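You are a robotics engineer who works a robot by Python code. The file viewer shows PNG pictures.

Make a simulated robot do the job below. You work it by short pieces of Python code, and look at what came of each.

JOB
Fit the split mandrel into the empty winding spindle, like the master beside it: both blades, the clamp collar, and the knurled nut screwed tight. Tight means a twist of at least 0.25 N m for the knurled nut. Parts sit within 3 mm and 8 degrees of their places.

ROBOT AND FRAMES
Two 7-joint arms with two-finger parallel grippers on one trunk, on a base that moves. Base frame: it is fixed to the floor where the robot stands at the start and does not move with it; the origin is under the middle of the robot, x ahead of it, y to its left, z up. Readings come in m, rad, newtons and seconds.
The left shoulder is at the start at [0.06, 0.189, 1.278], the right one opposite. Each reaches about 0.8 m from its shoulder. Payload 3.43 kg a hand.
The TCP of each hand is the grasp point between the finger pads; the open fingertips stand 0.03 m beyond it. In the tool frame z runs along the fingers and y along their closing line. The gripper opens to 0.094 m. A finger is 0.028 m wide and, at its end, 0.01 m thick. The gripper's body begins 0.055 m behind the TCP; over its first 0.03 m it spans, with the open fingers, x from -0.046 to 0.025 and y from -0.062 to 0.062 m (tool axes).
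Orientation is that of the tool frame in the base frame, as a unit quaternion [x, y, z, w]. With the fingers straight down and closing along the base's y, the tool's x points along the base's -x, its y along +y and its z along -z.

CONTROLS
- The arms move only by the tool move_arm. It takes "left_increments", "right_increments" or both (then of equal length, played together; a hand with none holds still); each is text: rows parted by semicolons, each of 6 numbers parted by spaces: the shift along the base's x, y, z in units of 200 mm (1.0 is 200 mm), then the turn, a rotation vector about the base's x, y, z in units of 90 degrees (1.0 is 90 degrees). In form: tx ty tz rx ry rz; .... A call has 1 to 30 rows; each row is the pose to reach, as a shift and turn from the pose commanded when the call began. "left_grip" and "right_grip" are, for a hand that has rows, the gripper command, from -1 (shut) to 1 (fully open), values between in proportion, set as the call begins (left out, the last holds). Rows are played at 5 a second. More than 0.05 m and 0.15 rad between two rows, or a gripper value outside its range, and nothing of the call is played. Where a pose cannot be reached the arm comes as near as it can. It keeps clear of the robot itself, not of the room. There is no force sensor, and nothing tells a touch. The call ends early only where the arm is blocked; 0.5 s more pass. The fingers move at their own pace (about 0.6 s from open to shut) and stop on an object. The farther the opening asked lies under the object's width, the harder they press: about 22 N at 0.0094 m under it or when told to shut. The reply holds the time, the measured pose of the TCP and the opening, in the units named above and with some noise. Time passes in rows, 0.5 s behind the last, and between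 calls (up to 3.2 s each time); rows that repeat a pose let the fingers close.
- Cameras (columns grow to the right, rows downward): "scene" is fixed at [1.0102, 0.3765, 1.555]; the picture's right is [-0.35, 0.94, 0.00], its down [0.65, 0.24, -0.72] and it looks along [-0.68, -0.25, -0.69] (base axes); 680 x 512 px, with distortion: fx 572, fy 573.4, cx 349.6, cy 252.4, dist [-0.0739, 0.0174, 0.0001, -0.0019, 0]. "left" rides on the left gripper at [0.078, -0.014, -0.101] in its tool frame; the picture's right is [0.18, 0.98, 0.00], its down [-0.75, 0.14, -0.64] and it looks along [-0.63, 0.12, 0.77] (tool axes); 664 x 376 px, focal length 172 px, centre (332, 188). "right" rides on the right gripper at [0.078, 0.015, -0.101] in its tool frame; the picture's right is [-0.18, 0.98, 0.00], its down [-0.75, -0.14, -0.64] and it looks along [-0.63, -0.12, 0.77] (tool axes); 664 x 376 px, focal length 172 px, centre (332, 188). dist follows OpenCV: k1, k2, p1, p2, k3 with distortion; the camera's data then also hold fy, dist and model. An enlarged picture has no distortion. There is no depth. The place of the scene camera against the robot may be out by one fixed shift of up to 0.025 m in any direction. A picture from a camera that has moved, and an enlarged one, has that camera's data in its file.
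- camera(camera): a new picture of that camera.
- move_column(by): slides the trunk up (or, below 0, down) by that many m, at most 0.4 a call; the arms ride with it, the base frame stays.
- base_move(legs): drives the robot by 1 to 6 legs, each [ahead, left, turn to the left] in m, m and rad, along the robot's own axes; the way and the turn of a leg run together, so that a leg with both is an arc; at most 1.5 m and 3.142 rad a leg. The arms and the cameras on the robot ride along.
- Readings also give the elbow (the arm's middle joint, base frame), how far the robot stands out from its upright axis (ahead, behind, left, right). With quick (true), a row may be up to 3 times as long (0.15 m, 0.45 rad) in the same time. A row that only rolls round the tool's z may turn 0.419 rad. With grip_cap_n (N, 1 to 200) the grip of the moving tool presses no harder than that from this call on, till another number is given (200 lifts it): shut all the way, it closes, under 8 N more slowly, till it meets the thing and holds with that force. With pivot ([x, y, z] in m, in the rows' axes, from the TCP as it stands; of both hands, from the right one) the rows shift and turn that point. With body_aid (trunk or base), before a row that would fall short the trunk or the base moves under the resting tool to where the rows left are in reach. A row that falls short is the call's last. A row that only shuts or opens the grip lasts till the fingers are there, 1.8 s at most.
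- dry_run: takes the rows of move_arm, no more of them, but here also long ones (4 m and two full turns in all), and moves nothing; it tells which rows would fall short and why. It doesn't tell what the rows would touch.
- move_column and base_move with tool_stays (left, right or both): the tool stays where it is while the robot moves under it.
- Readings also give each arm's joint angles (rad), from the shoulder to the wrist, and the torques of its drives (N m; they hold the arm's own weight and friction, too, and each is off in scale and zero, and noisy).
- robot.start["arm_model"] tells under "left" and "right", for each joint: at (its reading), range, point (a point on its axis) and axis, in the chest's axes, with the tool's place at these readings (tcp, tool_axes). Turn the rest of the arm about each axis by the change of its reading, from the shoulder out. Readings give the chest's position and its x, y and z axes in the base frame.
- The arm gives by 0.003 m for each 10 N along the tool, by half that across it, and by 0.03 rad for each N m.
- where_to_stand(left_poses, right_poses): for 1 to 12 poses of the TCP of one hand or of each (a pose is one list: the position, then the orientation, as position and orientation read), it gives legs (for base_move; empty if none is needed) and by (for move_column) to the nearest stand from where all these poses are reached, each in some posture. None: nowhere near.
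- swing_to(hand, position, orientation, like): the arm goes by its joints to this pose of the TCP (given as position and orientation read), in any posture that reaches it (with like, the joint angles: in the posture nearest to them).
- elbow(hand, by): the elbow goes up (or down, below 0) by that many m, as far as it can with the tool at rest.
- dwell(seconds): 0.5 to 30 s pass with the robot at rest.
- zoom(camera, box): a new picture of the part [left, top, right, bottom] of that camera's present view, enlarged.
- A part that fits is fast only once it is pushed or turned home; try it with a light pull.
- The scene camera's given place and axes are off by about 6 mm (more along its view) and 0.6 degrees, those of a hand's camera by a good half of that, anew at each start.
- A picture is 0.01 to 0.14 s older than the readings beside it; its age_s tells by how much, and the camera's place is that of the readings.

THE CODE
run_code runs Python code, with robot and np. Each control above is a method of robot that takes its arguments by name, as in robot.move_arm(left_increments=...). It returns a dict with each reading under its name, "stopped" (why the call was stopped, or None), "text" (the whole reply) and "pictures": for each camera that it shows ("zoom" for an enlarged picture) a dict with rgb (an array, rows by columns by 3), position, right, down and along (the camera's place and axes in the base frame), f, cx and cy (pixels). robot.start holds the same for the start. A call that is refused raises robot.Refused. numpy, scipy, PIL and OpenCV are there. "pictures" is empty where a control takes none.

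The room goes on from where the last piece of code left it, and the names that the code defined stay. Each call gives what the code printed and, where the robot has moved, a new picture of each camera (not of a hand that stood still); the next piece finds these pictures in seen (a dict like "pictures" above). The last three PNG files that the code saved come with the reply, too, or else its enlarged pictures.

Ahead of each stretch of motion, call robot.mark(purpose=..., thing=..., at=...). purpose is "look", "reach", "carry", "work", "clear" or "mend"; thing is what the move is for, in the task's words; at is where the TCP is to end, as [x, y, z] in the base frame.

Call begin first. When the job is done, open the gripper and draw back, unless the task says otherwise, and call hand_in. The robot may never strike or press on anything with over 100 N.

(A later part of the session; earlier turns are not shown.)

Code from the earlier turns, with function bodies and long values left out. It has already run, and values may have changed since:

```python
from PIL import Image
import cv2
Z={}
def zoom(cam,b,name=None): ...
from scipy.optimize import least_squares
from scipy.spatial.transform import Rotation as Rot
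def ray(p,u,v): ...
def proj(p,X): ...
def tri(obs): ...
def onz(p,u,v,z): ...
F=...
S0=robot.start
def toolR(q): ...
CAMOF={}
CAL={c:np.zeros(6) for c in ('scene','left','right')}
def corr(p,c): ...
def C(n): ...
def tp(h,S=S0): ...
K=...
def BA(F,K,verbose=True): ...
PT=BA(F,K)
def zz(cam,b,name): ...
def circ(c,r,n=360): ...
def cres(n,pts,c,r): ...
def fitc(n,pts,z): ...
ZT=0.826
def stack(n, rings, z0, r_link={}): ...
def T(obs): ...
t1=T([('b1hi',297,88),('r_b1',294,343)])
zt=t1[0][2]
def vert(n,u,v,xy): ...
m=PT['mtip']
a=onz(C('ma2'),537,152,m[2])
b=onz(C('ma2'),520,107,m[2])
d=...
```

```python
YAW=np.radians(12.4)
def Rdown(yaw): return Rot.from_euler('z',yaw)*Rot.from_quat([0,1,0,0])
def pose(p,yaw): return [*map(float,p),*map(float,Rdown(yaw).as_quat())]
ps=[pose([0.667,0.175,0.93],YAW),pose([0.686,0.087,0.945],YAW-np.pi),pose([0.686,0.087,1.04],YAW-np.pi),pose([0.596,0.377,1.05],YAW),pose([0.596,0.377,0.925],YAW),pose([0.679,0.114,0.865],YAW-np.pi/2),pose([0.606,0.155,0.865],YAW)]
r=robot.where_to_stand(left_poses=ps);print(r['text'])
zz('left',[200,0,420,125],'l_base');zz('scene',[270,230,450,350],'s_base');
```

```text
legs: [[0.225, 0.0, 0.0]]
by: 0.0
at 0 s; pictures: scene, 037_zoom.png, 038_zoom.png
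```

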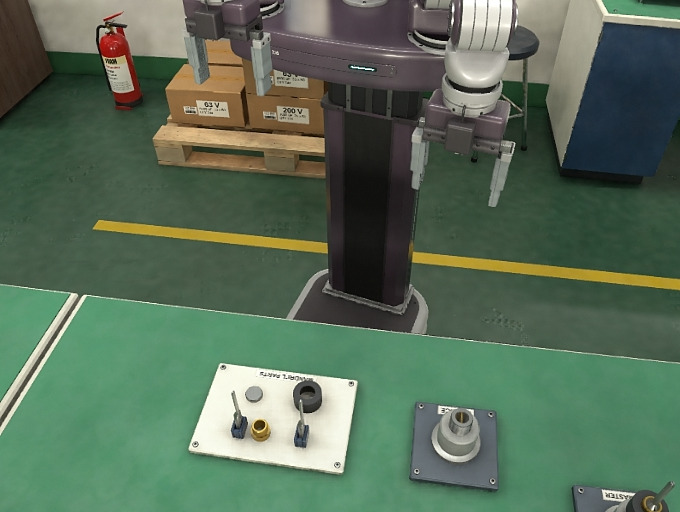

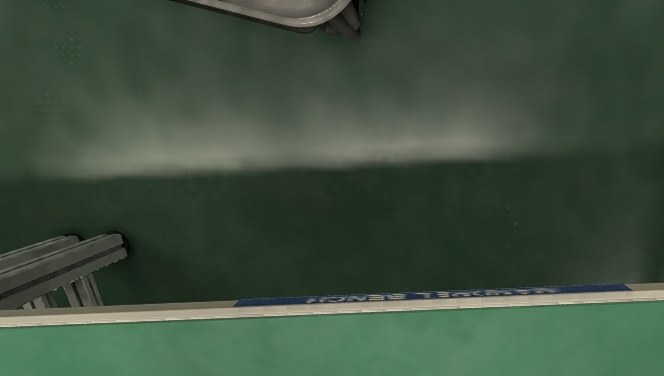

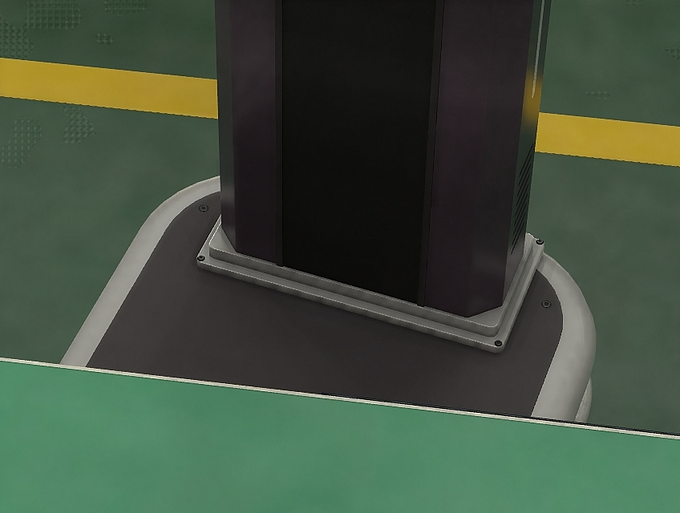

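```python
print('foot',onz(C('l_base'),122,245,0.02),onz(C('l_base'),75,240,0.02))
print('base front',onz(C('l_base'),300,30,0.25),onz(C('l_base'),180,2,0.25),'wheel',onz(C('l_base'),355,36,0.05))
print('column foot',onz(C('s_base'),498,345,0.30),onz(C('s_base'),200,260,0.30))
AM=S0['arm_model']['left']
def fk(q,chest,A=AM):
    R=np.eye(3);t=np.zeros(3)
    for a,p,d in zip(A['axis'],A['point'],np.array(q)-A['at']):
        a=np.array(a)/np.linalg.norm(a);Ri=Rot.from_rotvec(a*d).as_matrix();p=np.array(p)
        t=R@(p-Ri@p)+t;R=R@Ri
    return R@np.array(A['tcp'])+t+chest,R@np.array(A['tool_axes']).T
lo,hi=np.array(AM['range']).T
def ik(p,R,chest,q7):
    q0=np.array(AM['at']);q0[6]=q7
    def res(q):
        P,Rq=fk(q,chest);return np.r_[(P-p)*100,Rot.from_matrix(Rq@R.T).as_rotvec()*20,0.02*(q-(lo+hi)/2)[:6]/(hi-lo)[:6]*np.array([0,1,1,1,0,3])]
    s=least_squares(res,q0,bounds=(lo,hi));return s.x,np.linalg.norm(s.fun[:3])*10
for base in ([0.18,-0.04],[0.21,-0.03],[0.225,0]):
    print(base)
    for p in ps:
        R=toolR(p[3:]);yaw=np.arctan2(-R[1,0],-R[0,0])
        q,e=ik(np.array(p[:3]),R,np.array([base[0],base[1],1.277]),np.clip(yaw,-2.9,2.9));print('  ',np.round(p[:3],3),np.round(q,2),round(e,1))
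```

```text
foot [ 0.5878 -0.2479  0.02  ] [ 0.5956 -0.3398  0.02  ]
base front [0.2364 0.1245 0.25  ] [ 0.2384 -0.031   0.25  ] wheel [0.2117 0.1817 0.05  ]
column foot [-0.0492  0.139   0.3   ] [-0.0494 -0.1104  0.3   ]
[0.18, -0.04]
   [0.667 0.175 0.93 ] [0.06 1.06 0.19 1.53 0.   0.37 0.15] 0.0
   [0.686 0.087 0.945] [-0.14  1.07  0.15  1.46  0.    0.46 -2.79] 0.0
   [0.686 0.087 1.04 ] [-0.14  0.84  0.12  1.57  0.    0.61 -2.79] 0.0
   [0.596 0.377 1.05 ] [ 0.57  0.75  0.14  1.7  -0.    0.55 -0.35] 0.0
   [0.596 0.377 0.925] [ 0.57  1.06  0.19  1.54 -0.    0.35 -0.35] 0.0
   [0.679 0.114 0.865] [-0.08  1.28  0.16  1.34  0.    0.36 -1.28] 0.0
   [0.606 0.155 0.865] [0.02 1.12 0.3  1.62 0.01 0.1  0.19] 0.0
[0.21, -0.03]
   [0.667 0.175 0.93 ] [0.04 0.99 0.23 1.65 0.   0.27 0.17] 0.0
   [0.686 0.087 0.945] [-0.17  1.    0.19  1.58  0.    0.37 -2.76] 0.0
   [0.686 0.087 1.04 ] [-0.17  0.77  0.15  1.7   0.    0.53 -2.76] 0.0
   [0.596 0.377 1.05 ] [ 0.59  0.68  0.17  1.83 -0.    0.47 -0.37] 0.0
   [0.596 0.377 0.925] [ 0.59  0.99  0.24  1.66 -0.    0.25 -0.37] 0.0
   [0.679 0.114 0.865] [-0.11  1.21  0.22  1.46  0.    0.26 -1.25] 0.0
   [0.606 0.155 0.865] [-0.01  1.08  0.36  1.7   0.16  0.    0.07] 0.0
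[0.225, 0]
   [0.667 0.175 0.93 ] [-0.03  0.96  0.26  1.71  0.    0.22  0.25] 0.0
   [0.686 0.087 0.945] [-0.25  0.98  0.2   1.62  0.    0.34 -2.68] 0.0
   [0.686 0.087 1.04 ] [-0.25  0.75  0.16  1.73  0.    0.5  -2.68] 0.0
   [0.596 0.377 1.05 ] [ 0.54  0.61  0.2   1.94 -0.    0.39 -0.33] 0.0
   [0.596 0.377 0.925] [ 0.54  0.94  0.29  1.76 -0.    0.15 -0.33] 0.0
   [0.679 0.114 0.865] [-0.19  1.19  0.24  1.5   0.    0.22 -1.17] 0.0
   [0.606 0.155 0.865] [-0.1   1.06  0.38  1.74 -0.02 -0.04  0.34] 0.0
at 0 s; pictures: none, as the robot has not moved
```

```python
robot.mark(purpose='reach',thing='first blade',at=[0.667,0.175,0.935])
S=robot.base_move(legs=[[0.175,-0.04,0.0]]);print(S['text'])
```

```text
clock: 2.1
left_position: [0.5658, 0.2494, 1.1314]
left_orientation: [0.002, 1.0, 0.0, -0.001]
left_finger_gap: 0.0941
left_joint angles: [0.3, 0.284, 0.323, 1.929, 0.0, 0.606, -0.3]
left_joint torques: [0.65, -10.63, -6.54, -3.05, 0.11, -0.13, -0.04]
left_elbow: [0.3898, 0.1923, 1.5428]
right_position: [0.5168, -0.1058, 1.1987]
right_orientation: [0.001, 1.0, -0.001, -0.001]
right_finger_gap: 0.0939
right_joint angles: [-0.408, 0.093, 0.222, 2.07, 0.0, 0.759, 0.41]
right_joint torques: [0.01, -8.52, -7.57, -4.02, -0.03, -0.01, 0.01]
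right_elbow: [0.3218, -0.1915, 1.5765]
trunk travel left (down, up): [-0.85, 0.14]
robot x, y, heading: [0.1748, -0.0398, 0.0]
stands out: [0.444, 0.254, 0.354, 0.275]
chest position: [0.175, -0.04, 1.2775]
chest axes: [[1.0, -0.0018, -0.0017], [0.0018, 1.0, -0.0004], [0.0017, 0.0004, 1.0]]
at 2 s; pictures: scene, right, left
```

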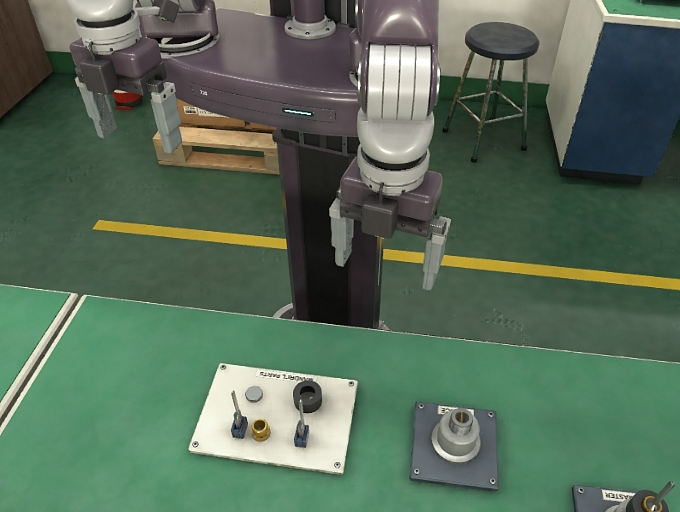

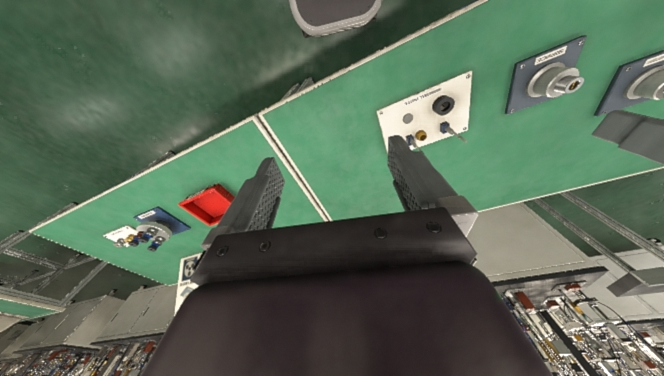

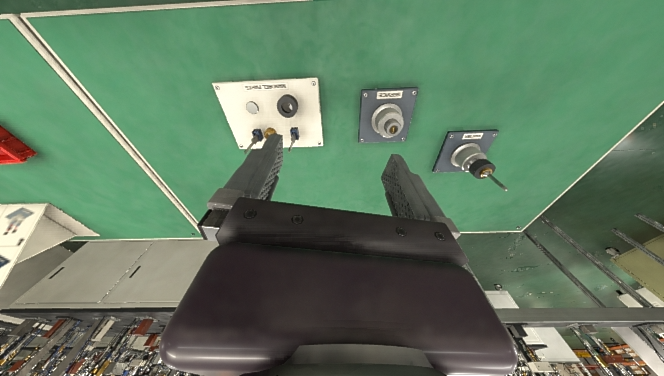

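```python
S1=S
for h in ('left','right'):
    for SS,pp in ((S0,S0['pictures'][h]),(S1,seen[h])):
        P,R=tp(h,SS);print(h,R.T@(pp['position']-P),R.T@pp['along'],R.T@pp['right'],pp['position'], fk(SS[h+'_joint angles'],np.zeros(3),S0['arm_model'][h])[0]@np.array(SS['chest axes'])+SS['chest position']-P)
zz('left',[205,70,335,160],'l_tray1');zz('left',[350,80,430,150],'l_sp1');zz('right',[500,25,600,120],'r_sp1');
```

```text
left [ 0.0785 -0.0151 -0.1006] [-0.6319  0.1192  0.7658] [0.1862 0.9825 0.0007] [0.3142 0.2777 1.2324] [-0.0014 -0.0016  0.0009]
left [ 0.0779 -0.0143 -0.1009] [-0.6296  0.1181  0.7679] [0.1862 0.9826 0.0015] [0.488  0.2354 1.2325] [-0.0014  0.0002  0.0017]
right [ 0.0773  0.0132 -0.1009] [-0.6313 -0.1185  0.7664] [-0.1852  0.9827 -0.0007] [ 0.267  -0.0524  1.2991] [-0.001  -0.001  -0.0003]
right [ 0.0755  0.012  -0.0988] [-0.6305 -0.1182  0.7671] [-0.1844  0.9828 -0.0001] [ 0.4415 -0.0935  1.2976] [-0.0014 -0.0025 -0.0007]
at 2 s; pictures: 042_zoom.png, 043_zoom.png, 044_zoom.png
```

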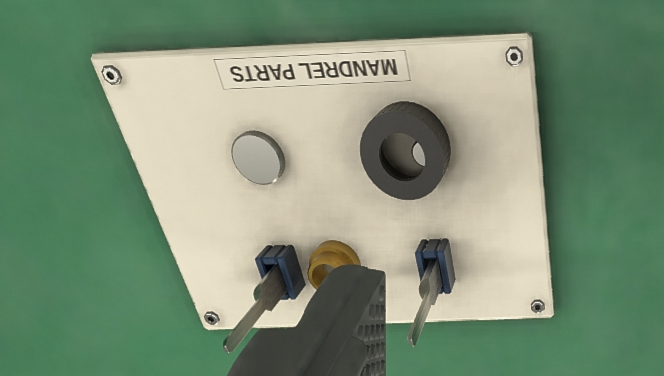

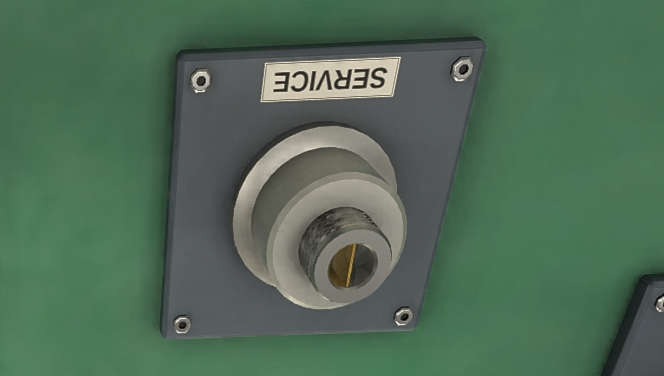

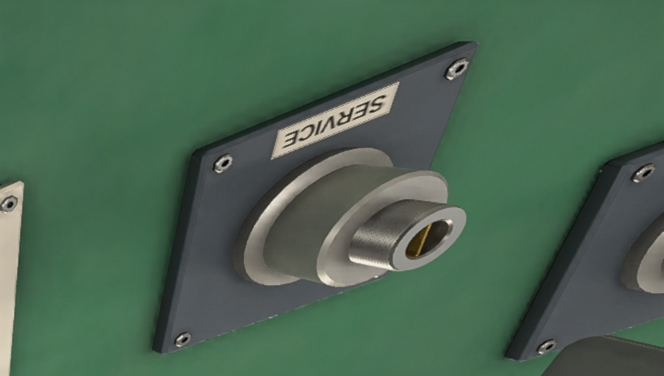

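```python
zz('right',[370,65,485,160],'r_tray1');zz('left',[425,122,520,198],'l_ma1');zz('scene',[322,190,458,297],'s_lf1');
```

```text
at 2 s; pictures: 045_zoom.png, 046_zoom.png, 047_zoom.png
```

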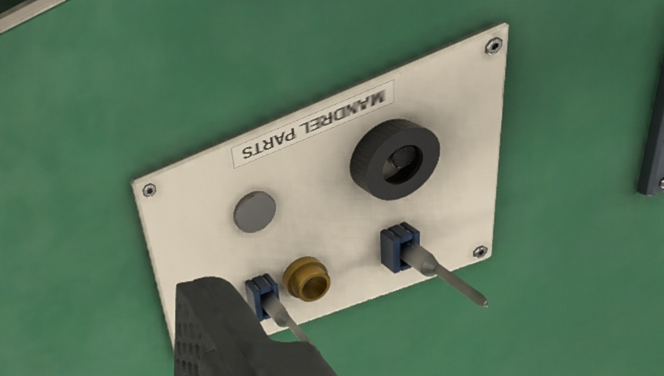

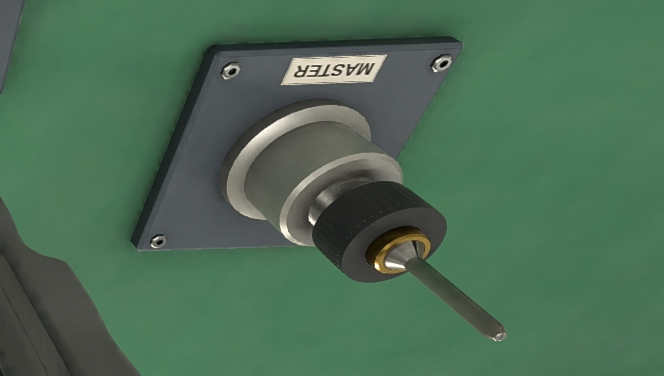

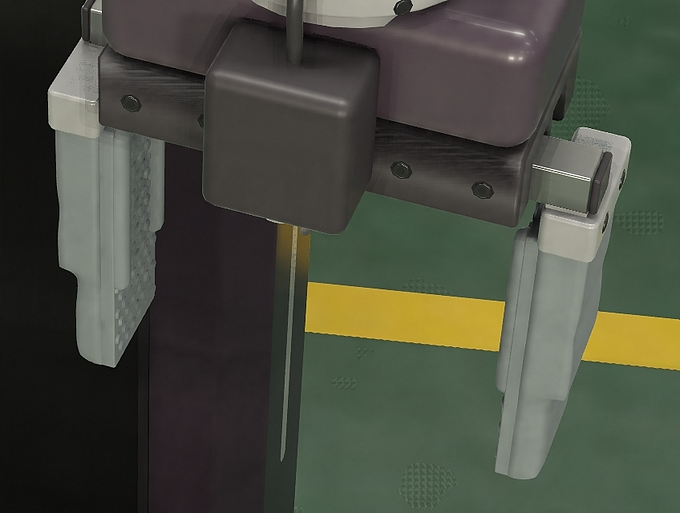

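```python
def mount(h):
    s=1 if h=='left' else -1
    a=np.array([-0.6307,0.1183*s,0.7669]);a/=np.linalg.norm(a);r=np.array([0.1843*s,0.9829,0]);r-=a*(r@a);r/=np.linalg.norm(r)
    return np.array([0.078,-0.0145*s,-0.101]),np.stack([r,np.cross(a,r),a],1)
def tool_from_cam(p,h):
    t,M=mount(h);R=np.stack([p['right'],p['down'],p['along']],1);U,_,Vt=np.linalg.svd(R);R=U@Vt@M.T
    return p['position']-R@t,R
ST={}   # (id,hand) -> dict(P,R,gap,d)
def addstate(i,S,pics,hands=('left','right')):
    for h in hands:
        P1,R1=tp(h,S);P2,R2=tool_from_cam(pics[h],h)
        ST[i,h]=dict(P=(P1+P2)/2,R=Rot.from_matrix([R1,R2]).mean().as_matrix(),gap=S[h+'_finger_gap'],d=np.zeros(6))
addstate(0,S0,S0['pictures']);addstate(1,S1,seen)
SOF={n:(1 if n.endswith('1') and n in('l_tray1','l_sp1','r_sp1','r_tray1','l_ma1') else 0) for n in Z if CAMOF[n]!='scene'}
def toolpose(k,d=None):
    s=ST[k];d=s['d'] if d is None else d
    return s['P']+d[:3],Rot.from_rotvec(d[3:]).as_matrix()@s['R']
def C(n,cal=None,ds=None):
    cal=cal or CAL;c=CAMOF[n];p=dict(Z[n])
    if c!='scene':
        k=(SOF[n],c);P,R=toolpose(k,None if ds is None else ds.get(k));t,M=mount(c)
        p['position']=P+R@t;p['right'],p['down'],p['along']=(R@M).T
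    return corr(p,cal[c])
K=[(n,u,v,(0,h),sx,sy) for n,u,v,h,_,sx,sy in K]
K+=[('s_lf1',116,367,(1,'left'),-1,-1),('s_lf1',155,292,(1,'left'),1,-1),('s_lf1',495,472,(1,'left'),-1,1)]
FING=np.array([0.0135,0.03,0])
def BA(verbose=True):
    global FING
    names=[k for k in F if len(F[k])>1]; X0=np.array([tri([(C(n),u,v) for n,u,v in F[k]])[0] for k in names])
    cams=['scene','left','right']
    sk=sorted({(SOF[n],CAMOF[n]) for k in names for n,u,v in F[k] if CAMOF[n]!='scene'}|{k[3] for k in K});m=21+6*len(sk)
    def res(x):
        cal={c:x[6*i:6*i+6] for i,c in enumerate(cams)}; w,tz,gy=x[18:21]; ds=dict(zip(sk,x[21:m].reshape(-1,6)));X=x[m:].reshape(-1,3); r=[]
        r+=list(cal['scene'][:3]/0.015)+list(cal['scene'][3:]/0.008)
        for c in cams[1:]: r+=list(cal[c][:3]/0.003)+list(cal[c][3:]/0.005)
        r+=[(w-0.0135)/0.001,(tz-0.03)/0.0005,gy/0.0005]
        for d in ds.values(): r+=list(d[:3]/0.0007)+list(d[3:]/0.0015)
        cc={}
        def g(n):
            if n not in cc: cc[n]=C(n,cal,ds)
            return cc[n]
        for k,Xk in zip(names,X):
            for n,u,v in F[k]:
                p=g(n);d=np.linalg.norm(Xk-p['position'])
                r+=list((proj(p,Xk)-[u,v])/np.hypot(1.0,p['f']*0.00025/d))
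        for n,u,v,k,sx,sy in K:
            P,R=toolpose(k,ds[k]);Xk=P+R@np.array([sx*w,sy*(ST[k]['gap']/2+gy),tz])
            r+=list((proj(g(n),Xk)-[u,v])/2.5)
        return np.array(r)
    x0=np.r_[CAL['scene'],CAL['left'],CAL['right'],FING,np.concatenate([ST[k]['d'] for k in sk]),X0.ravel()]
    s=least_squares(res,x0,x_scale=0.001,loss='soft_l1')
    for i,c in enumerate(cams): CAL[c]=s.x[6*i:6*i+6]
    FING=s.x[18:21]
    for k,d in zip(sk,s.x[21:m].reshape(-1,6)): ST[k]['d']=d
    sd=np.sqrt(np.diag(np.linalg.inv(s.jac.T@s.jac)))
    PT.update({k:v for k,v in zip(names,s.x[m:].reshape(-1,3))})
    if verbose:
        print('cost',s.cost,'n',len(s.fun),'max',np.abs(s.fun).max())
        for c in cams: print(c,CAL[c])
        print('finger',FING)
        for k in sk: print(k,ST[k]['d'])
        for i,k in enumerate(names): print(k,PT[k],np.round(sd[m+3*i:m+3+3*i]*1000,1),[round(float(np.linalg.norm(proj(C(n),PT[k])-[u,v])),1) for n,u,v in F[k]])
def add(n,**kw):
    for k,(u,v) in kw.items(): F.setdefault(k,[]).append((n,u,v))
add('l_tray1',tTL=(111,74),tTR=(514,56),tBL=(211,318),tBR=(537,306),t1=(227,349),t2=(413,345))
add('l_sp1',sTL=(200,80),sTR=(462,69),sBL=(182,325),sBR=(403,316),stop=(352,265.5))
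add('r_sp1',sTL=(223,163),sTR=(457,69),sBL=(182,340),stop=(429,238.5),tTR=(9,204),mTL=(644,173))
add('r_tray1',tTL=(149,190),tTR=(494,46),tBR=(480,252),t2=(485,304))
add('l_ma1',mTL=(231,71),mtip=(500,337))
add('b1hi',t1=(297,88));add('r_b1',t1=(294,343));add('b2hi',t2=(318,104))
BA()
```

```text
cost 17.491685724664052 n 187 max 1.740081033870747
scene [-0.0049 -0.0062 -0.0162  0.0046 -0.0037 -0.0087]
left [-0.003   0.0032 -0.0052 -0.002  -0.0061  0.002 ]
right [-0.0001  0.0003  0.0016  0.0017  0.0014  0.0046]
finger [0.0138 0.0301 0.0007]
(0, 'left') [-0.     -0.0007 -0.     -0.0004 -0.     -0.0004]
(0, 'right') [-0.0001  0.0005 -0.0001  0.0009 -0.      0.    ]
(1, 'left') [ 0.0001  0.0003  0.0001  0.     -0.0001  0.0002]
(1, 'right') [-0.     -0.0002 -0.     -0.0006  0.0002  0.0001]
sTL [0.557  0.3152 0.8321] [1.1 1.1 1.3] [0.1, 0.6, 1.3, 0.2, 0.4]
sTR [0.535  0.4148 0.8326] [1.2 1.2 1.4] [0.7, 0.3, 0.7, 0.3, 0.6]
sBL [0.6568 0.3373 0.8317] [1.2 1.1 1.4] [0.7, 0.2, 0.7, 0.7, 0.5]
sBR [0.6346 0.4367 0.8318] [1.3 1.3 1.5] [0.0, 0.1, 0.1]
tTL [0.5991 0.0075 0.8298] [1.1 0.9 1.3] [0.2, 0.2, 0.2, 0.3, 0.3]
tTR [0.5556 0.2047 0.8302] [1.1 1.  1.2] [0.5, 0.3, 0.6, 0.1, 0.2, 0.5]
tBL [0.7281 0.0357 0.8292] [1.3 1.1 1.6] [0.4, 1.4, 0.5]
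tBR [0.6844 0.2329 0.8297] [1.2 1.  1.4] [0.2, 0.4, 0.3, 0.3]
mTL [0.6071 0.5515 0.8319] [1.4 1.6 1.7] [0.3, 0.9, 0.1, 0.4]
mtip [0.6462 0.6124 0.9772] [1.3 1.6 1.5] [0.6, 0.4, 0.3]
stop [0.5958 0.3764 0.8985] [1.1 1.1 1.2] [1.0, 0.4, 0.5, 1.4, 0.7]
t1 [0.6854 0.0886 0.9298] [1.  0.8 1.2] [1.3, 0.7, 0.5]
t2 [0.6661 0.1761 0.9297] [1.  0.9 1.2] [2.0, 1.4, 1.0]
at 2 s; pictures: none, as the robot has not moved
```

```python
P_,R_=toolpose((1,'left'))
CMD=dict(p=P_.copy(),yaw=float(np.arctan2(-R_[1,0],-R_[0,0])));print(CMD,R_)
EX=np.array([np.cos(YAW),np.sin(YAW),0]);EY=np.array([-np.sin(YAW),np.cos(YAW),0]);EZ=np.array([0,0,1.])
def G(gap): return float(np.clip(gap/0.094*2-1,-1,1))
SID=1
def play(pts,grip=None,**kw):
    # pts: rows of [x,y,z,yaw] absolute (commanded)
    global S,SID
    pts=np.array(pts,float)
    rows=['%.5f %.5f %.5f 0 0 %.5f'%(*((p[:3]-CMD['p'])/0.2),(p[3]-CMD['yaw'])/(np.pi/2)) for p in pts]
    a=dict(left_increments='; '.join(rows),**kw)
    if grip is not None: a['left_grip']=grip
    S=robot.move_arm(**a)
    CMD['p']=pts[-1,:3].copy();CMD['yaw']=float(pts[-1,3])
    SID+=1
    P,R=tp('left',S)
    print('t',S['clock'],'stopped',S['stopped'],'cmd',CMD['p'],round(np.degrees(CMD['yaw']),1),'err mm',np.round((P-CMD['p'])*1000,1),'rot',np.round(Rot.from_matrix(R@Rdown(CMD['yaw']).T).as_rotvec(),4),'gap',S['left_finger_gap'])
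    print('   q',S['left_joint angles'],'tau',S['left_joint torques'],'chest',S['chest position'])
    return S
def path(wps,v=0.035,w=0.13,nmin=3,blend=0.03):
    # smooth path through waypoints [x,y,z,yaw], corners rounded, eased ends
    W=np.array([[*CMD['p'],CMD['yaw']]]+[list(x) for x in wps],float)
    pts=[W[0]]
    for i in range(1,len(W)-1):
        a,b,c=W[i-1:i+2];la=np.linalg.norm((b-a)[:3]);lc=np.linalg.norm((c-b)[:3])
        p0=b+(a-b)*min(0.5,blend/max(la,1e-6));p1=b+(c-b)*min(0.5,blend/max(lc,1e-6))
        pts+=[(1-t)**2*p0+2*t*(1-t)*b+t*t*p1 for t in np.linspace(0,1,12)]
    pts=np.array(pts+[W[-1]]);d=np.diff(pts,axis=0)
    s=np.r_[0,np.cumsum(np.maximum(np.linalg.norm(d[:,:3],axis=1)/v,np.abs(d[:,3])/w)+1e-9)]
    L=s[-1];n=max(nmin,int(np.ceil(L+2)));t=np.arange(n)+0.5
    sp=np.minimum(1,np.minimum(t,n-t)/2.0);u=np.cumsum(sp)/sp.sum()*L
    return np.stack([np.interp(u,s,pts[:,k]) for k in range(4)],1)
def state():
    pics={h:robot.camera(camera=h)['pictures'][h] for h in ('left','right')}
    addstate(SID,S,pics)
def zz(cam,b,name):
    zoom(cam,[float(x) for x in b],name);CAMOF[name]=cam
    if cam!='scene':
        SOF[name]=SID
        if (SID,cam) not in ST: addstate(SID,S,{cam:Z[name]},[cam])
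    return Z[name]
def zat(cam,X,half,name):
    # zoom centred on a 3D point; half = half width in px of the plain picture
    if cam=='scene':
        p=corr(S0['pictures']['scene'],CAL['scene']);d=np.array(X)-p['position'];x=np.array([[d@p['right'],d@p['down'],d@p['along']]])
        uv=cv2.projectPoints(x,np.zeros(3),np.zeros(3),np.array([[p['f'],0,p['cx']],[0,p['fy'],p['cy']],[0,0,1]]),p['dist'])[0].ravel();W,H=680,512
    else:
        P,R=tp(cam,S);t,M=mount(cam);p=dict(position=P+R@t,f=172.2,cx=332,cy=188);p['right'],p['down'],p['along']=(R@M).T
        uv=proj(corr(p,CAL[cam]),X);W,H=664,376
    hh=half*H/W;u=np.clip(uv[0],half,W-half);v=np.clip(uv[1],hh,H-hh)
    return zz(cam,np.round([u-half,v-hh,u+half,v+hh]),name)
gA=PT['t2']-0.00105*EY
robot.mark(purpose='reach',thing='first blade',at=[float(gA[0]),float(gA[1]),0.925])
play(path([[gA[0],gA[1],1.01,YAW],[gA[0],gA[1],0.972,YAW]]),grip=G(0.022))
zat('left',PT['t2']-[0,0,0.01],50,'l_A0');zat('scene',PT['t2'],35,'s_A0');zat('right',PT['t2'],35,'r_A0');
```

```text
{'p': array([0.5658, 0.2498, 1.1314]), 'yaw': -0.0028569489586902563} [[-1.      0.0029 -0.0025]
 [ 0.0029  1.     -0.0008]
 [ 0.0025 -0.0009 -1.    ]]
Traceback (most recent call last):
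  File "code22", line 55, in <module>
    play(path([[gA[0],gA[1],1.01,YAW],[gA[0],gA[1],0.972,YAW]]),grip=G(0.022))
    ~~~~^^^^^^^^^^^^^^^^^^^^^^^^^^^^^^^^^^^^^^^^^^^^^^^^^^^^^^^^^^^^^^^^^^^^^^
  File "code22", line 18, in play
    print('t',S['clock'],'stopped',S['stopped'],'cmd',CMD['p'],round(np.degrees(CMD['yaw']),1),'err mm',np.round((P-CMD['p'])*1000,1),'rot',np.round(Rot.from_matrix(R@Rdown(CMD['yaw']).T).as_rotvec(),4),'gap',S['left_finger_gap'])
                                                                                                                                                                       ^^^^^^^^^^^^^^^^^^^
AttributeError: 'scipy.spatial.transform._rotation.Rotation' object has no attribute 'T'
at 5 s; pictures: scene, left
```

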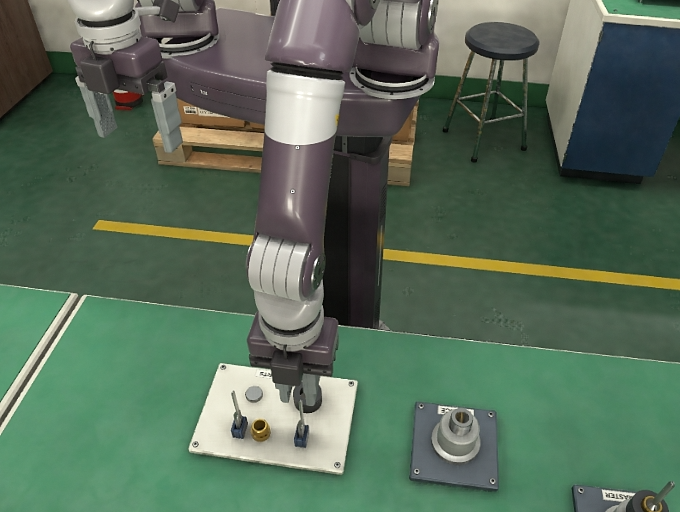

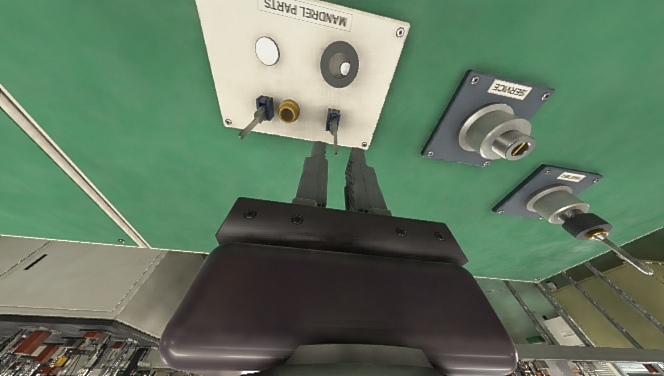

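```python
def Rdown(yaw): return (Rot.from_euler('z',yaw)*Rot.from_quat([0,1,0,0])).as_matrix()
print(S['text'],CMD)
zat('left',PT['t2']-[0,0,0.01],50,'l_A0');zat('scene',PT['t2'],35,'s_A0');zat('right',PT['t2'],35,'r_A0');
for n in ('l_A0','s_A0','r_A0'): print(n,proj(C(n),PT['t2']))
```

```text
clock: 4.7
left_position: [0.6665, 0.1759, 0.9726]
left_orientation: [-0.106, 0.994, -0.001, 0.0]
left_finger_gap: 0.0216
left_joint angles: [0.065, 0.852, 0.361, 1.468, 0.002, 0.461, 0.147]
left_joint torques: [0.17, -15.34, -7.82, -2.65, 0.06, 0.04, -0.01]
left_elbow: [0.5129, 0.1658, 1.4086]
right_position: [0.5164, -0.1056, 1.1987]
right_orientation: [0.001, 1.0, -0.001, -0.001]
right_finger_gap: 0.0939
right_joint angles: [-0.41, 0.091, 0.222, 2.07, 0.0, 0.759, 0.41]
right_joint torques: [0.22, -8.46, -7.95, -4.35, 0.03, 0.06, -0.05]
right_elbow: [0.3171, -0.1905, 1.5733]
left joints allow a turn about the tool's z of: [3.142, -2.793]
trunk travel left (down, up): [-0.85, 0.14]
robot x, y, heading: [0.1746, -0.0398, 0.0]
stands out: [0.541, 0.254, 0.269, 0.275]
chest position: [0.1748, -0.04, 1.2775]
chest axes: [[1.0, -0.0017, -0.0016], [0.0017, 1.0, -0.0004], [0.0016, 0.0004, 1.0]] {'p': array([0.6664, 0.1751, 0.972 ]), 'yaw': 0.21642082724729686}
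l_A0 [333.2166 219.3784]
s_A0 [336.1282 255.356 ]
r_A0 [342.9887 183.8077]
at 5 s; pictures: 050_zoom.png, 051_zoom.png, 052_zoom.png
```

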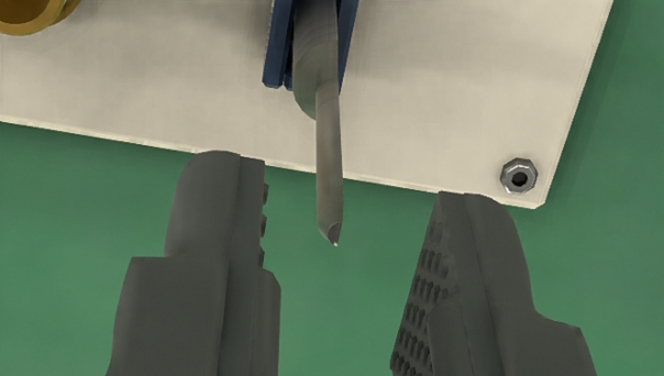

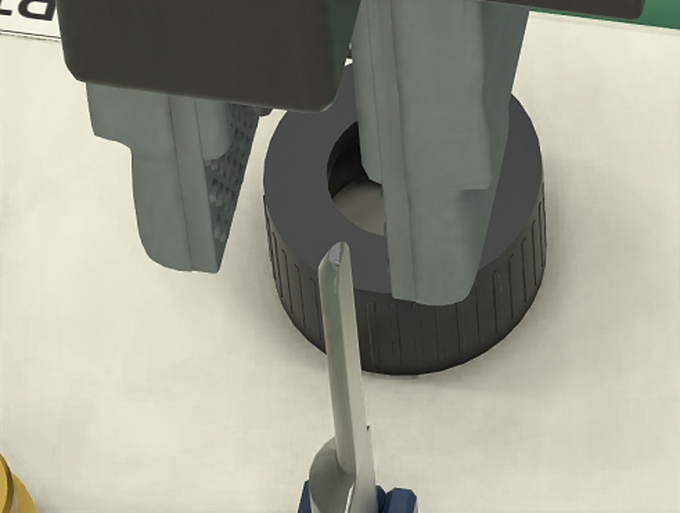

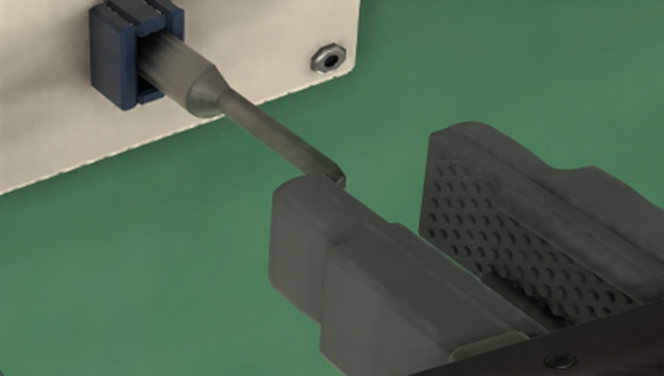

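```python
zz('left',[470,90,570,170],'l_sp_2');zz('left',[215,85,315,145],'l_tr_2');zz('left',[320,20,420,95],'l_nut_2');
for n in ('l_sp_2','l_tr_2','l_nut_2'):
    print(n,{k:np.round(proj(C(n),PT[k]),1) for k in PT if 0<proj(C(n),PT[k])[0]<664 and 0<proj(C(n),PT[k])[1]<376})
```

```text
l_sp_2 {'sTR': array([459.1,  20. ]), 'sBR': array([177.7, 337.2]), 'stop': array([337.9, 271.2])}
l_tr_2 {'tBL': array([ 97. , 216.4]), 't1': array([168.8, 316.5])}
l_nut_2 {'tTR': array([485.7,  46.6])}
at 5 s; pictures: 053_zoom.png, 054_zoom.png, 055_zoom.png
```

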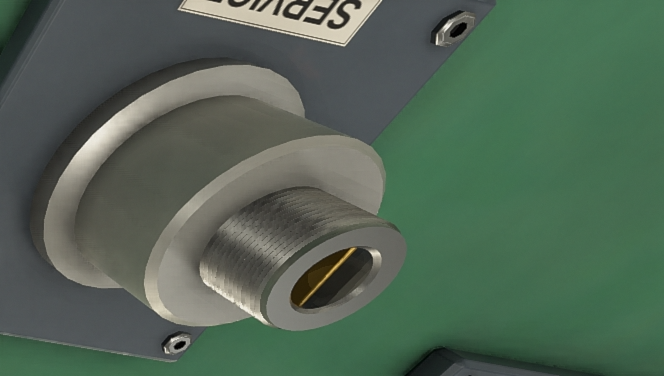

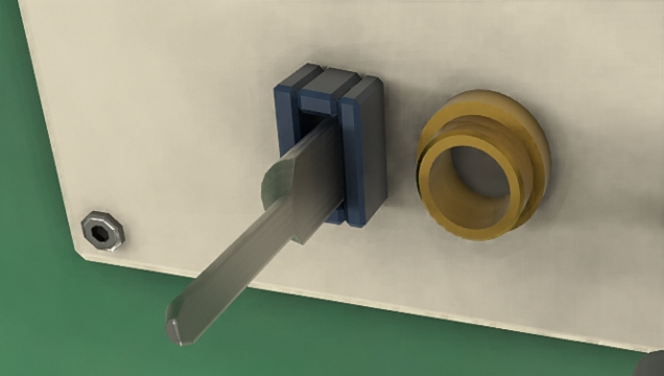

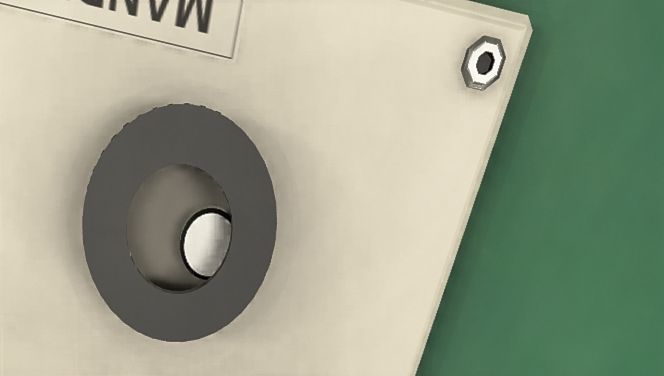

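```python
add('l_sp_2',sTR=(457,29),sBR=(177,344),stop=(335,277.5));add('l_tr_2',tBL=(99,233),t1=(175,330));add('l_nut_2',tTR=(485,62))
add('l_A0',t2=(334,234),tBR=(520,179));add('r_A0',tBR=(331,59))
K+=[('s_A0',217,272,(2,'left'),-1,-1),('s_A0',391,297,(2,'left'),-1,1),('l_A0',265,160,(2,'left'),1,-1),('l_A0',440,192,(2,'left'),1,1),('r_A0',430,134,(2,'left'),1,1),('r_A0',419,236,(2,'left'),-1,1)]
BA()
P,R=toolpose((2,'left'));print(P,P-CMD['p'],Rot.from_matrix(R@Rdown(CMD['yaw']).T).as_rotvec(),'tip in tool',R.T@(PT['t2']-P))
for n,u,v,k,sx,sy in K:
    P,R=toolpose(k);print(n,np.round(proj(C(n),P+R@np.array([sx*FING[0],sy*(ST[k]['gap']/2+FING[2]),FING[1]]))-[u,v],1),end='; ')
```

```text
cost 26.935840047195732 n 229 max 2.532632976197697
scene [-0.0043 -0.0076 -0.018   0.0024 -0.0041 -0.0096]
left [-0.0031  0.003  -0.0054 -0.0038 -0.0052  0.0019]
right [-0.0003  0.      0.0015 -0.0005  0.003   0.0049]
finger [0.0137 0.0301 0.0007]
(0, 'left') [ 0.0001 -0.0003  0.0001 -0.0002 -0.0005 -0.0001]
(0, 'right') [ 0.      0.0003 -0.0004  0.0012  0.0003  0.0002]
(1, 'left') [ 0.0004  0.0008  0.0006  0.0002 -0.0008  0.0006]
(1, 'right') [ 0.0002 -0.0002  0.0001 -0.0004 -0.0002  0.0001]
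(2, 'left') [-0.0009 -0.0006 -0.0003 -0.0003  0.0012 -0.0007]
(2, 'right') [-0.0001  0.0001  0.     -0.0004 -0.0002 -0.0001]
sTL [0.5579 0.3162 0.8322] [0.9 0.9 1.1] [0.1, 0.6, 1.3, 0.2, 0.4]
sTR [0.5358 0.4159 0.8329] [1.  1.  1.2] [0.6, 0.4, 0.4, 0.6, 0.9, 0.6]
sBL [0.6578 0.3385 0.832 ] [1.  0.9 1.2] [0.7, 0.2, 0.9, 0.8, 0.4]
sBR [0.6356 0.438  0.8322] [1.1 1.  1.3] [0.1, 0.3, 0.2, 0.3]
tTL [0.6004 0.0081 0.8296] [1.  0.8 1.1] [0.2, 0.3, 0.5, 0.2, 0.4]
tTR [0.5567 0.2056 0.8301] [0.9 0.8 1. ] [0.5, 0.4, 0.8, 0.2, 0.3, 0.5, 0.4]
tBL [0.7299 0.0366 0.8302] [1.1 0.9 1.2] [0.3, 2.7, 0.8, 1.3]
tBR [0.6857 0.2342 0.8305] [1.  0.9 1.1] [0.9, 1.2, 0.9, 0.5, 2.0, 0.7]
mTL [0.6079 0.553  0.8323] [1.2 1.2 1.4] [0.3, 1.0, 0.2, 0.4]
mtip [0.6466 0.6138 0.9779] [1.2 1.2 1.4] [0.5, 0.4, 0.3]
stop [0.5965 0.3774 0.8986] [0.9 0.9 1. ] [1.0, 1.2, 0.9, 1.0, 0.9, 2.0]
t1 [0.6863 0.0891 0.9298] [0.8 0.7 0.9] [0.9, 1.5, 1.4, 1.3]
t2 [0.6671 0.1768 0.9298] [0.8 0.7 0.9] [2.4, 0.9, 1.3, 1.0]
[0.6659 0.1757 0.9721] [-0.0005  0.0006  0.0001] [-0.0013  0.0022 -0.0043] tip in tool [-0.0015  0.0009  0.0422]
s_lf [1.1 1.2]; s_lf [-0.7 -2. ]; s_lf [0.  0.6]; s_rf [ 0.1 -0.7]; s_rf [ 0.6 -0.2]; s_rf [-0.4 -0.5]; l_f1 [-0.2  0.4]; l_f1 [-0.9 -3.9]; l_f2 [-0.9  0.5]; l_f2 [0.2 0.9]; r_f1 [-0.2 -1.4]; r_f1 [ 0.8 -1. ]; r_f2 [-0.7  0.6]; r_f2 [-0.2  2.1]; s_lf1 [-0.9 -1.1]; s_lf1 [0.1 1.5]; s_lf1 [-0.4 -1.9]; s_A0 [-0.   1.2]; s_A0 [0.2 0.3]; l_A0 [0.5 1.1]; l_A0 [-1.  -1.2]; r_A0 [ 1.7 -0.4]; r_A0 [ 0.8 -0.8];
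at 5 s; pictures: none, as the robot has not moved
```

```python
g=CMD['p']+0.0013*EX-0.0001*EY
play(path([[g[0],g[1],0.925,YAW]],v=0.02))
play([[*CMD['p'],CMD['yaw']]],grip=-1)
zat('left',PT['t2']-[0,0,0.04],50,'l_A1');zat('scene',PT['t2']-[0,0,0.06],35,'s_A1');zat('right',PT['t2']-[0,0,0.05],35,'r_A1');
```

```text
t 6.0 stopped None cmd [0.6677 0.1753 0.925 ] 12.4 err mm [-1.  -0.3  0.4] rot [-0.0002  0.002  -0.0039] gap 0.0216
   q [0.065, 0.981, 0.374, 1.379, 0.002, 0.408, 0.148] tau [0.12, -16.46, -7.24, -2.22, 0.04, -0.11, 0.01] chest [0.175, -0.0399, 1.2775]
t 6.6 stopped None cmd [0.6677 0.1753 0.925 ] 12.4 err mm [-1.1 -0.1  0.6] rot [-0.0004  0.004   0.006 ] gap 0.0026
   q [0.065, 0.981, 0.374, 1.379, 0.002, 0.41, 0.159] tau [-0.27, -15.87, -7.36, -2.43, -0.01, -0.1, 0.02] chest [0.1748, -0.0399, 1.2775]
at 7 s; pictures: scene, left, 058_zoom.png, 059_zoom.png, 060_zoom.png
```

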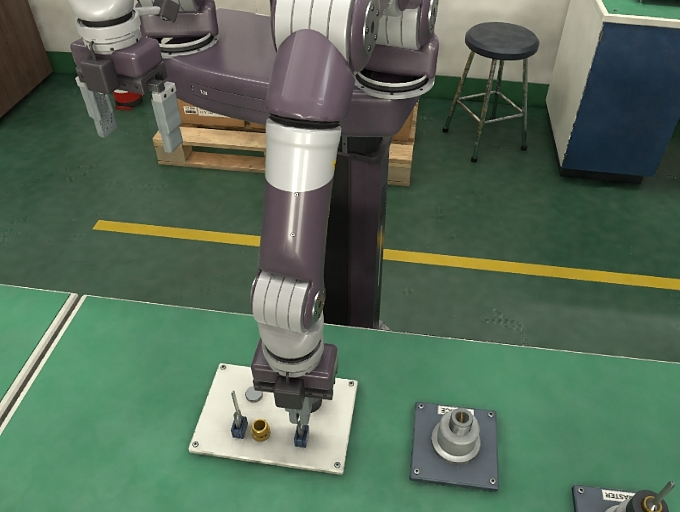

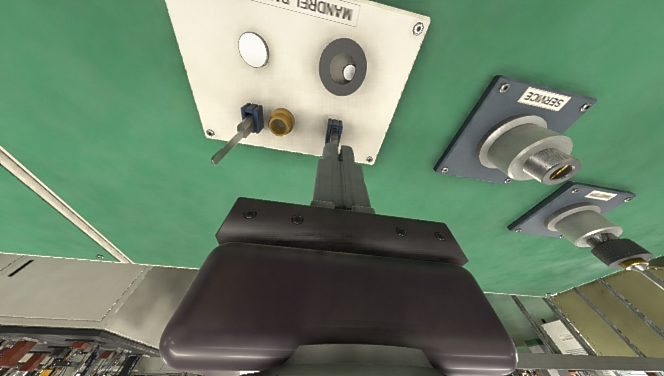

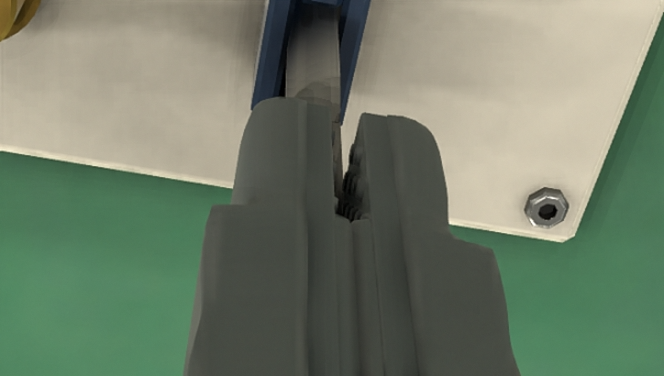

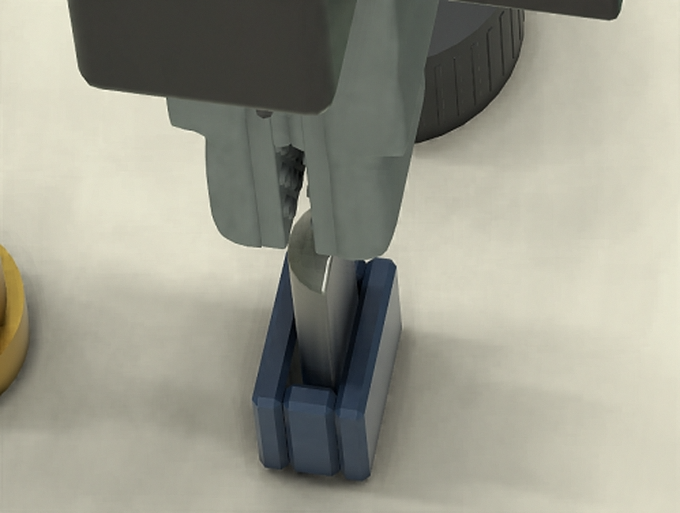

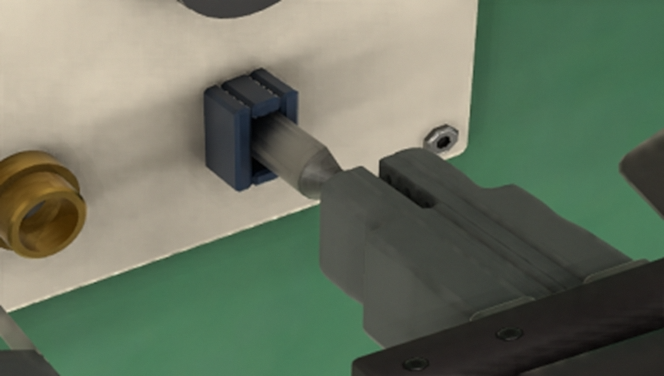

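```python
SP=PT['stop'].copy()
gripA=CMD['p'].copy()
tgt=SP-0.00225*EY+np.array([0.0008,0,0])
robot.mark(purpose='carry',thing='first blade',at=[float(tgt[0]),float(tgt[1]),0.972])
play(path([[gripA[0],gripA[1],1.025,YAW],[tgt[0],tgt[1],1.025,YAW],[tgt[0],tgt[1],1.003,YAW]],blend=0.04))
zat('left',SP+[0,0,0.012],28,'l_A2');zat('scene',SP+[0,0,0.012],28,'s_A2');zat('right',SP+[0,0,0.02],30,'r_A2');
```

```text
t 9.3 stopped None cmd [0.5978 0.3752 1.003 ] 12.4 err mm [-1.7  1.5  1.5] rot [-0.0004  0.004   0.006 ] gap 0.0026
   q [0.564, 0.75, 0.374, 1.517, 0.0, 0.504, -0.34] tau [0.43, -15.28, -7.51, -2.48, 0.13, -0.09, -0.02] chest [0.1761, -0.0391, 1.2778]
at 9 s; pictures: scene, left, 063_zoom.png, 064_zoom.png, 065_zoom.png
```

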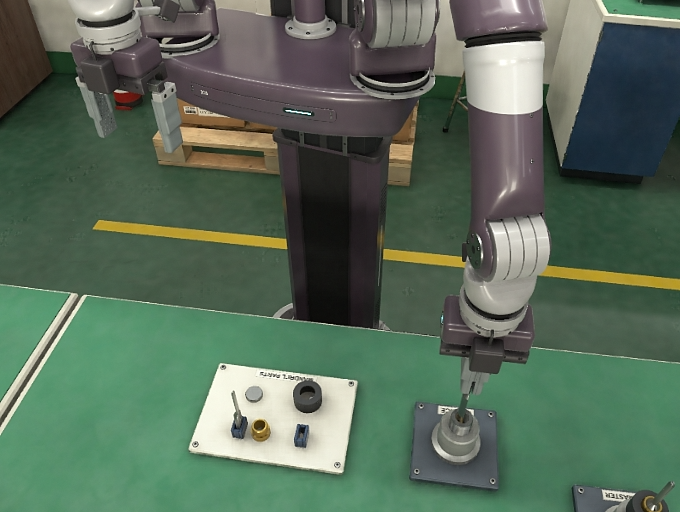

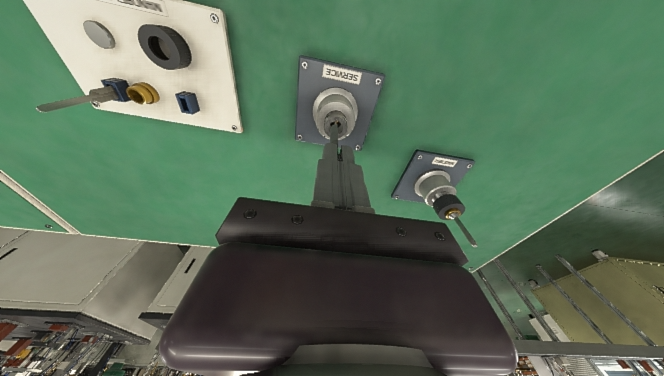

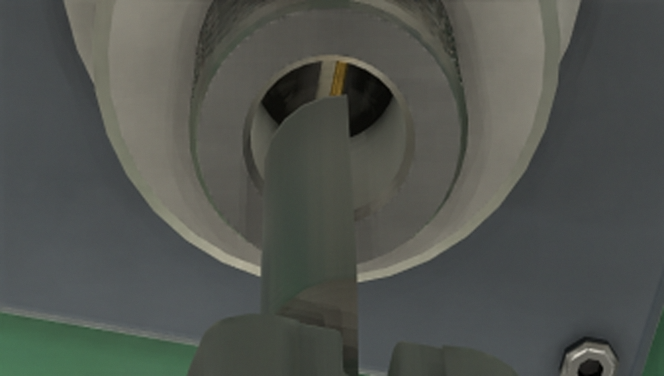

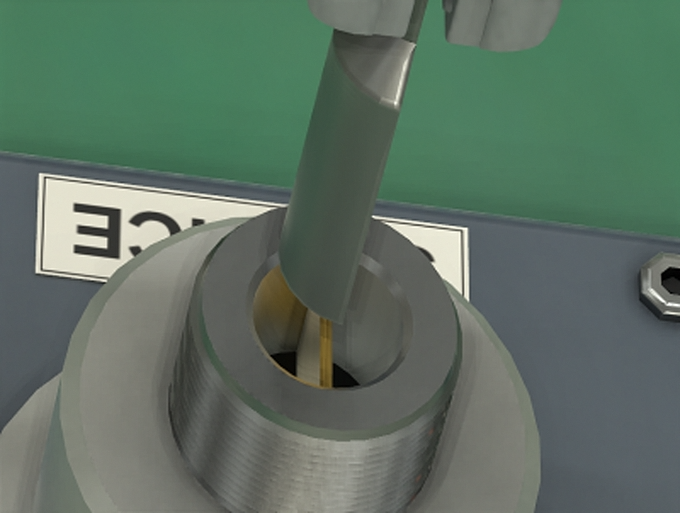

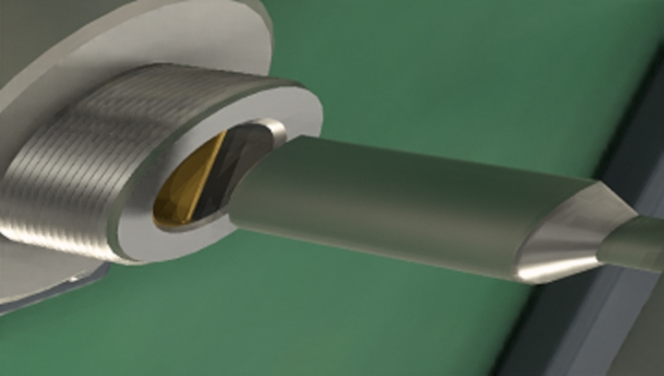

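```python
from PIL import ImageDraw
OFF={}
def V(n):
    p=C(n);o=OFF.get(n,(0,0));p['cx']+=o[0];p['cy']+=o[1];return p
def dcurve(p,X,pts):
    uv=proj(p,X);out=[]
    for q in pts:
        a=uv[:-1];b=uv[1:];d=b-a;t=np.clip(((q-a)*d).sum(1)/(d*d).sum(1),0,1);e=q-(a+t[:,None]*d);i=np.argmin((e*e).sum(1))
        out.append((d[i,0]*e[i,1]-d[i,1]*e[i,0])/np.linalg.norm(d[i]))
    return np.array(out)
def ring(c,r,R=np.eye(3),a0=0,a1=2*np.pi,n=90):
    t=np.linspace(a0,a1,n);return np.array(c)+np.stack([r*np.cos(t),r*np.sin(t),0*t],1)@R.T
RCH,RTOP=0.00925,0.0140
def reg(n,rings):
    def res(o):
        OFF[n]=o;p=V(n);return np.concatenate([dcurve(p,ring(SP+[0,0,dz],r),np.array(pts,float)) for r,dz,pts in rings])
    s=least_squares(res,[0.,0.]);OFF[n]=s.x;print(n,'off',s.x.round(1),'res',s.fun.round(1))
def show(n,curves,name=None,k=2,crop=None):
    im=Image.fromarray(Z[n]['rgb']);im=im.resize((im.width*k,im.height*k),Image.BICUBIC);d=ImageDraw.Draw(im);p=V(n)
    for X,col in curves:
        uv=(proj(p,X)+0.5)*k-0.5
        d.line([tuple(x) for x in uv],fill=col,width=1)
    if crop: im=im.crop([c*k for c in crop])
    im.save(name or 'ov_%s.png'%n)
RB=Rot.from_euler('z',YAW).as_matrix()
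def blade(x,side):
    # x: axis foot offset (x',y',z) from the bore's centre, rotvec in bench axes; side -1: body on -y'
    R=RB@Rot.from_rotvec(x[3:6]).as_matrix();o=SP+RB@x[:3];a=np.arcsin(HG/RS)
    a0,a1=(a,np.pi-a) if side>0 else (np.pi+a,2*np.pi-a)
    foot=ring(o,RS,R,a0,a1);sh=ring(o+R[:,2]*LS,RS,R,a0,a1)
    return foot,sh,o,R
HG,RS,LS=0.0005,0.0078,0.046
reg('l_A2',[(RCH,0,[(243,140),(330,55),(415,143),(270,80),(392,82),(395,195)])])
reg('s_A2',[(RCH,0,[(252,312),(412,320),(330,388),(275,365),(390,368),(385,268)])])
reg('r_A2',[(RCH,0,[(152,212),(165,231),(190,158),(235,126),(268,117),(287,132),(200,226)])])
def fitblade(obs,side,x0):
    def res(x):
        global LS,RS
        LS=x[6];RS=x[7];foot,sh,o,R=blade(x,side);r=[]
        for n,kind,pts in obs:
            p=V(n);pts=np.array(pts,float)
            if kind in('foot','sh'): r+=list(dcurve(p,dict(foot=foot,sh=sh)[kind],pts))
            else:
                c=dict(f=foot,s=sh)[kind[0]];ends=c[[0,-1]];e=ends[np.argmax(ends@EX*(1 if kind[1]=='+' else -1))]
                r+=list(proj(p,e)-pts[0])
        return np.r_[r,x[3:6]/0.03,(x[7]-0.0078)/0.0003]
    s=least_squares(res,[*x0,LS,RS],x_scale=0.001);res(s.x)
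    print('foot mm',(s.x[:3]*1000).round(2),'rot deg',np.degrees(s.x[3:6]).round(2),'LS,RS',(s.x[6:]*1000).round(2),'res',s.fun.round(1));return s.x
xA=fitblade([('l_A2','f-',[(346,95)]),('l_A2','foot',[(310,103),(280,125),(266,155)]),('s_A2','f+',[(342,323)]),('s_A2','foot',[(315,311),(292,290),(280,262)]),('s_A2','s+',[(398,109)]),('s_A2','sh',[(360,85),(335,52)]),
 ('r_A2','f-',[(301,136)]),('r_A2','foot',[(260,163),(236,192)]),('r_A2','s-',[(601,181)]),('r_A2','sh',[(560,207),(530,240),(516,270)]),('l_A2','sh',[(320,285),(290,298)])],-1,[0,0,0.006,0,0,0])
foot,sh,o,R=blade(xA,-1)
for n in ('l_A2','s_A2','r_A2'): show(n,[(ring(SP,RCH),'red'),(ring(SP,RTOP),'red'),(foot,'cyan'),(sh,'cyan'),(np.array([foot[0],foot[-1],sh[-1],sh[0],foot[0]]),'yellow'),(np.array([SP-0.008*EX-0.0025*EZ,SP+0.008*EX-0.0025*EZ]),'magenta')])
```

```text
l_A2 off [0.5 9.1] res [-1.3  0.3 -0.8 -1.  -0.4 -1.2]
s_A2 off [-0.2 -3.2] res [-6.4 -1.3  0.7  1.6 -3.2 -2.5]
r_A2 off [8.3 2.8] res [ 1.1 -0.6 -2.6 -0.9  0.5 -0.7 -1.9]
foot mm [-0.84  0.65  9.84] rot deg [0.17 0.1  0.4 ] LS,RS [43.36  7.72] res [ 1.9  2.6 -0.2 -0.3 -1.4  1.4 -1.8  0.3 -0.7 -2.1  3.3 -4.5 -0.8 -0.2  0.4 -0.7 -1.  -1.5  1.3  0.9 -0.9 -3.8 -2.8  1.1  2.2  0.1  0.1  0.2 -0.3]
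at 9 s; pictures: ov_l_A2.png, ov_s_A2.png, ov_r_A2.png
```

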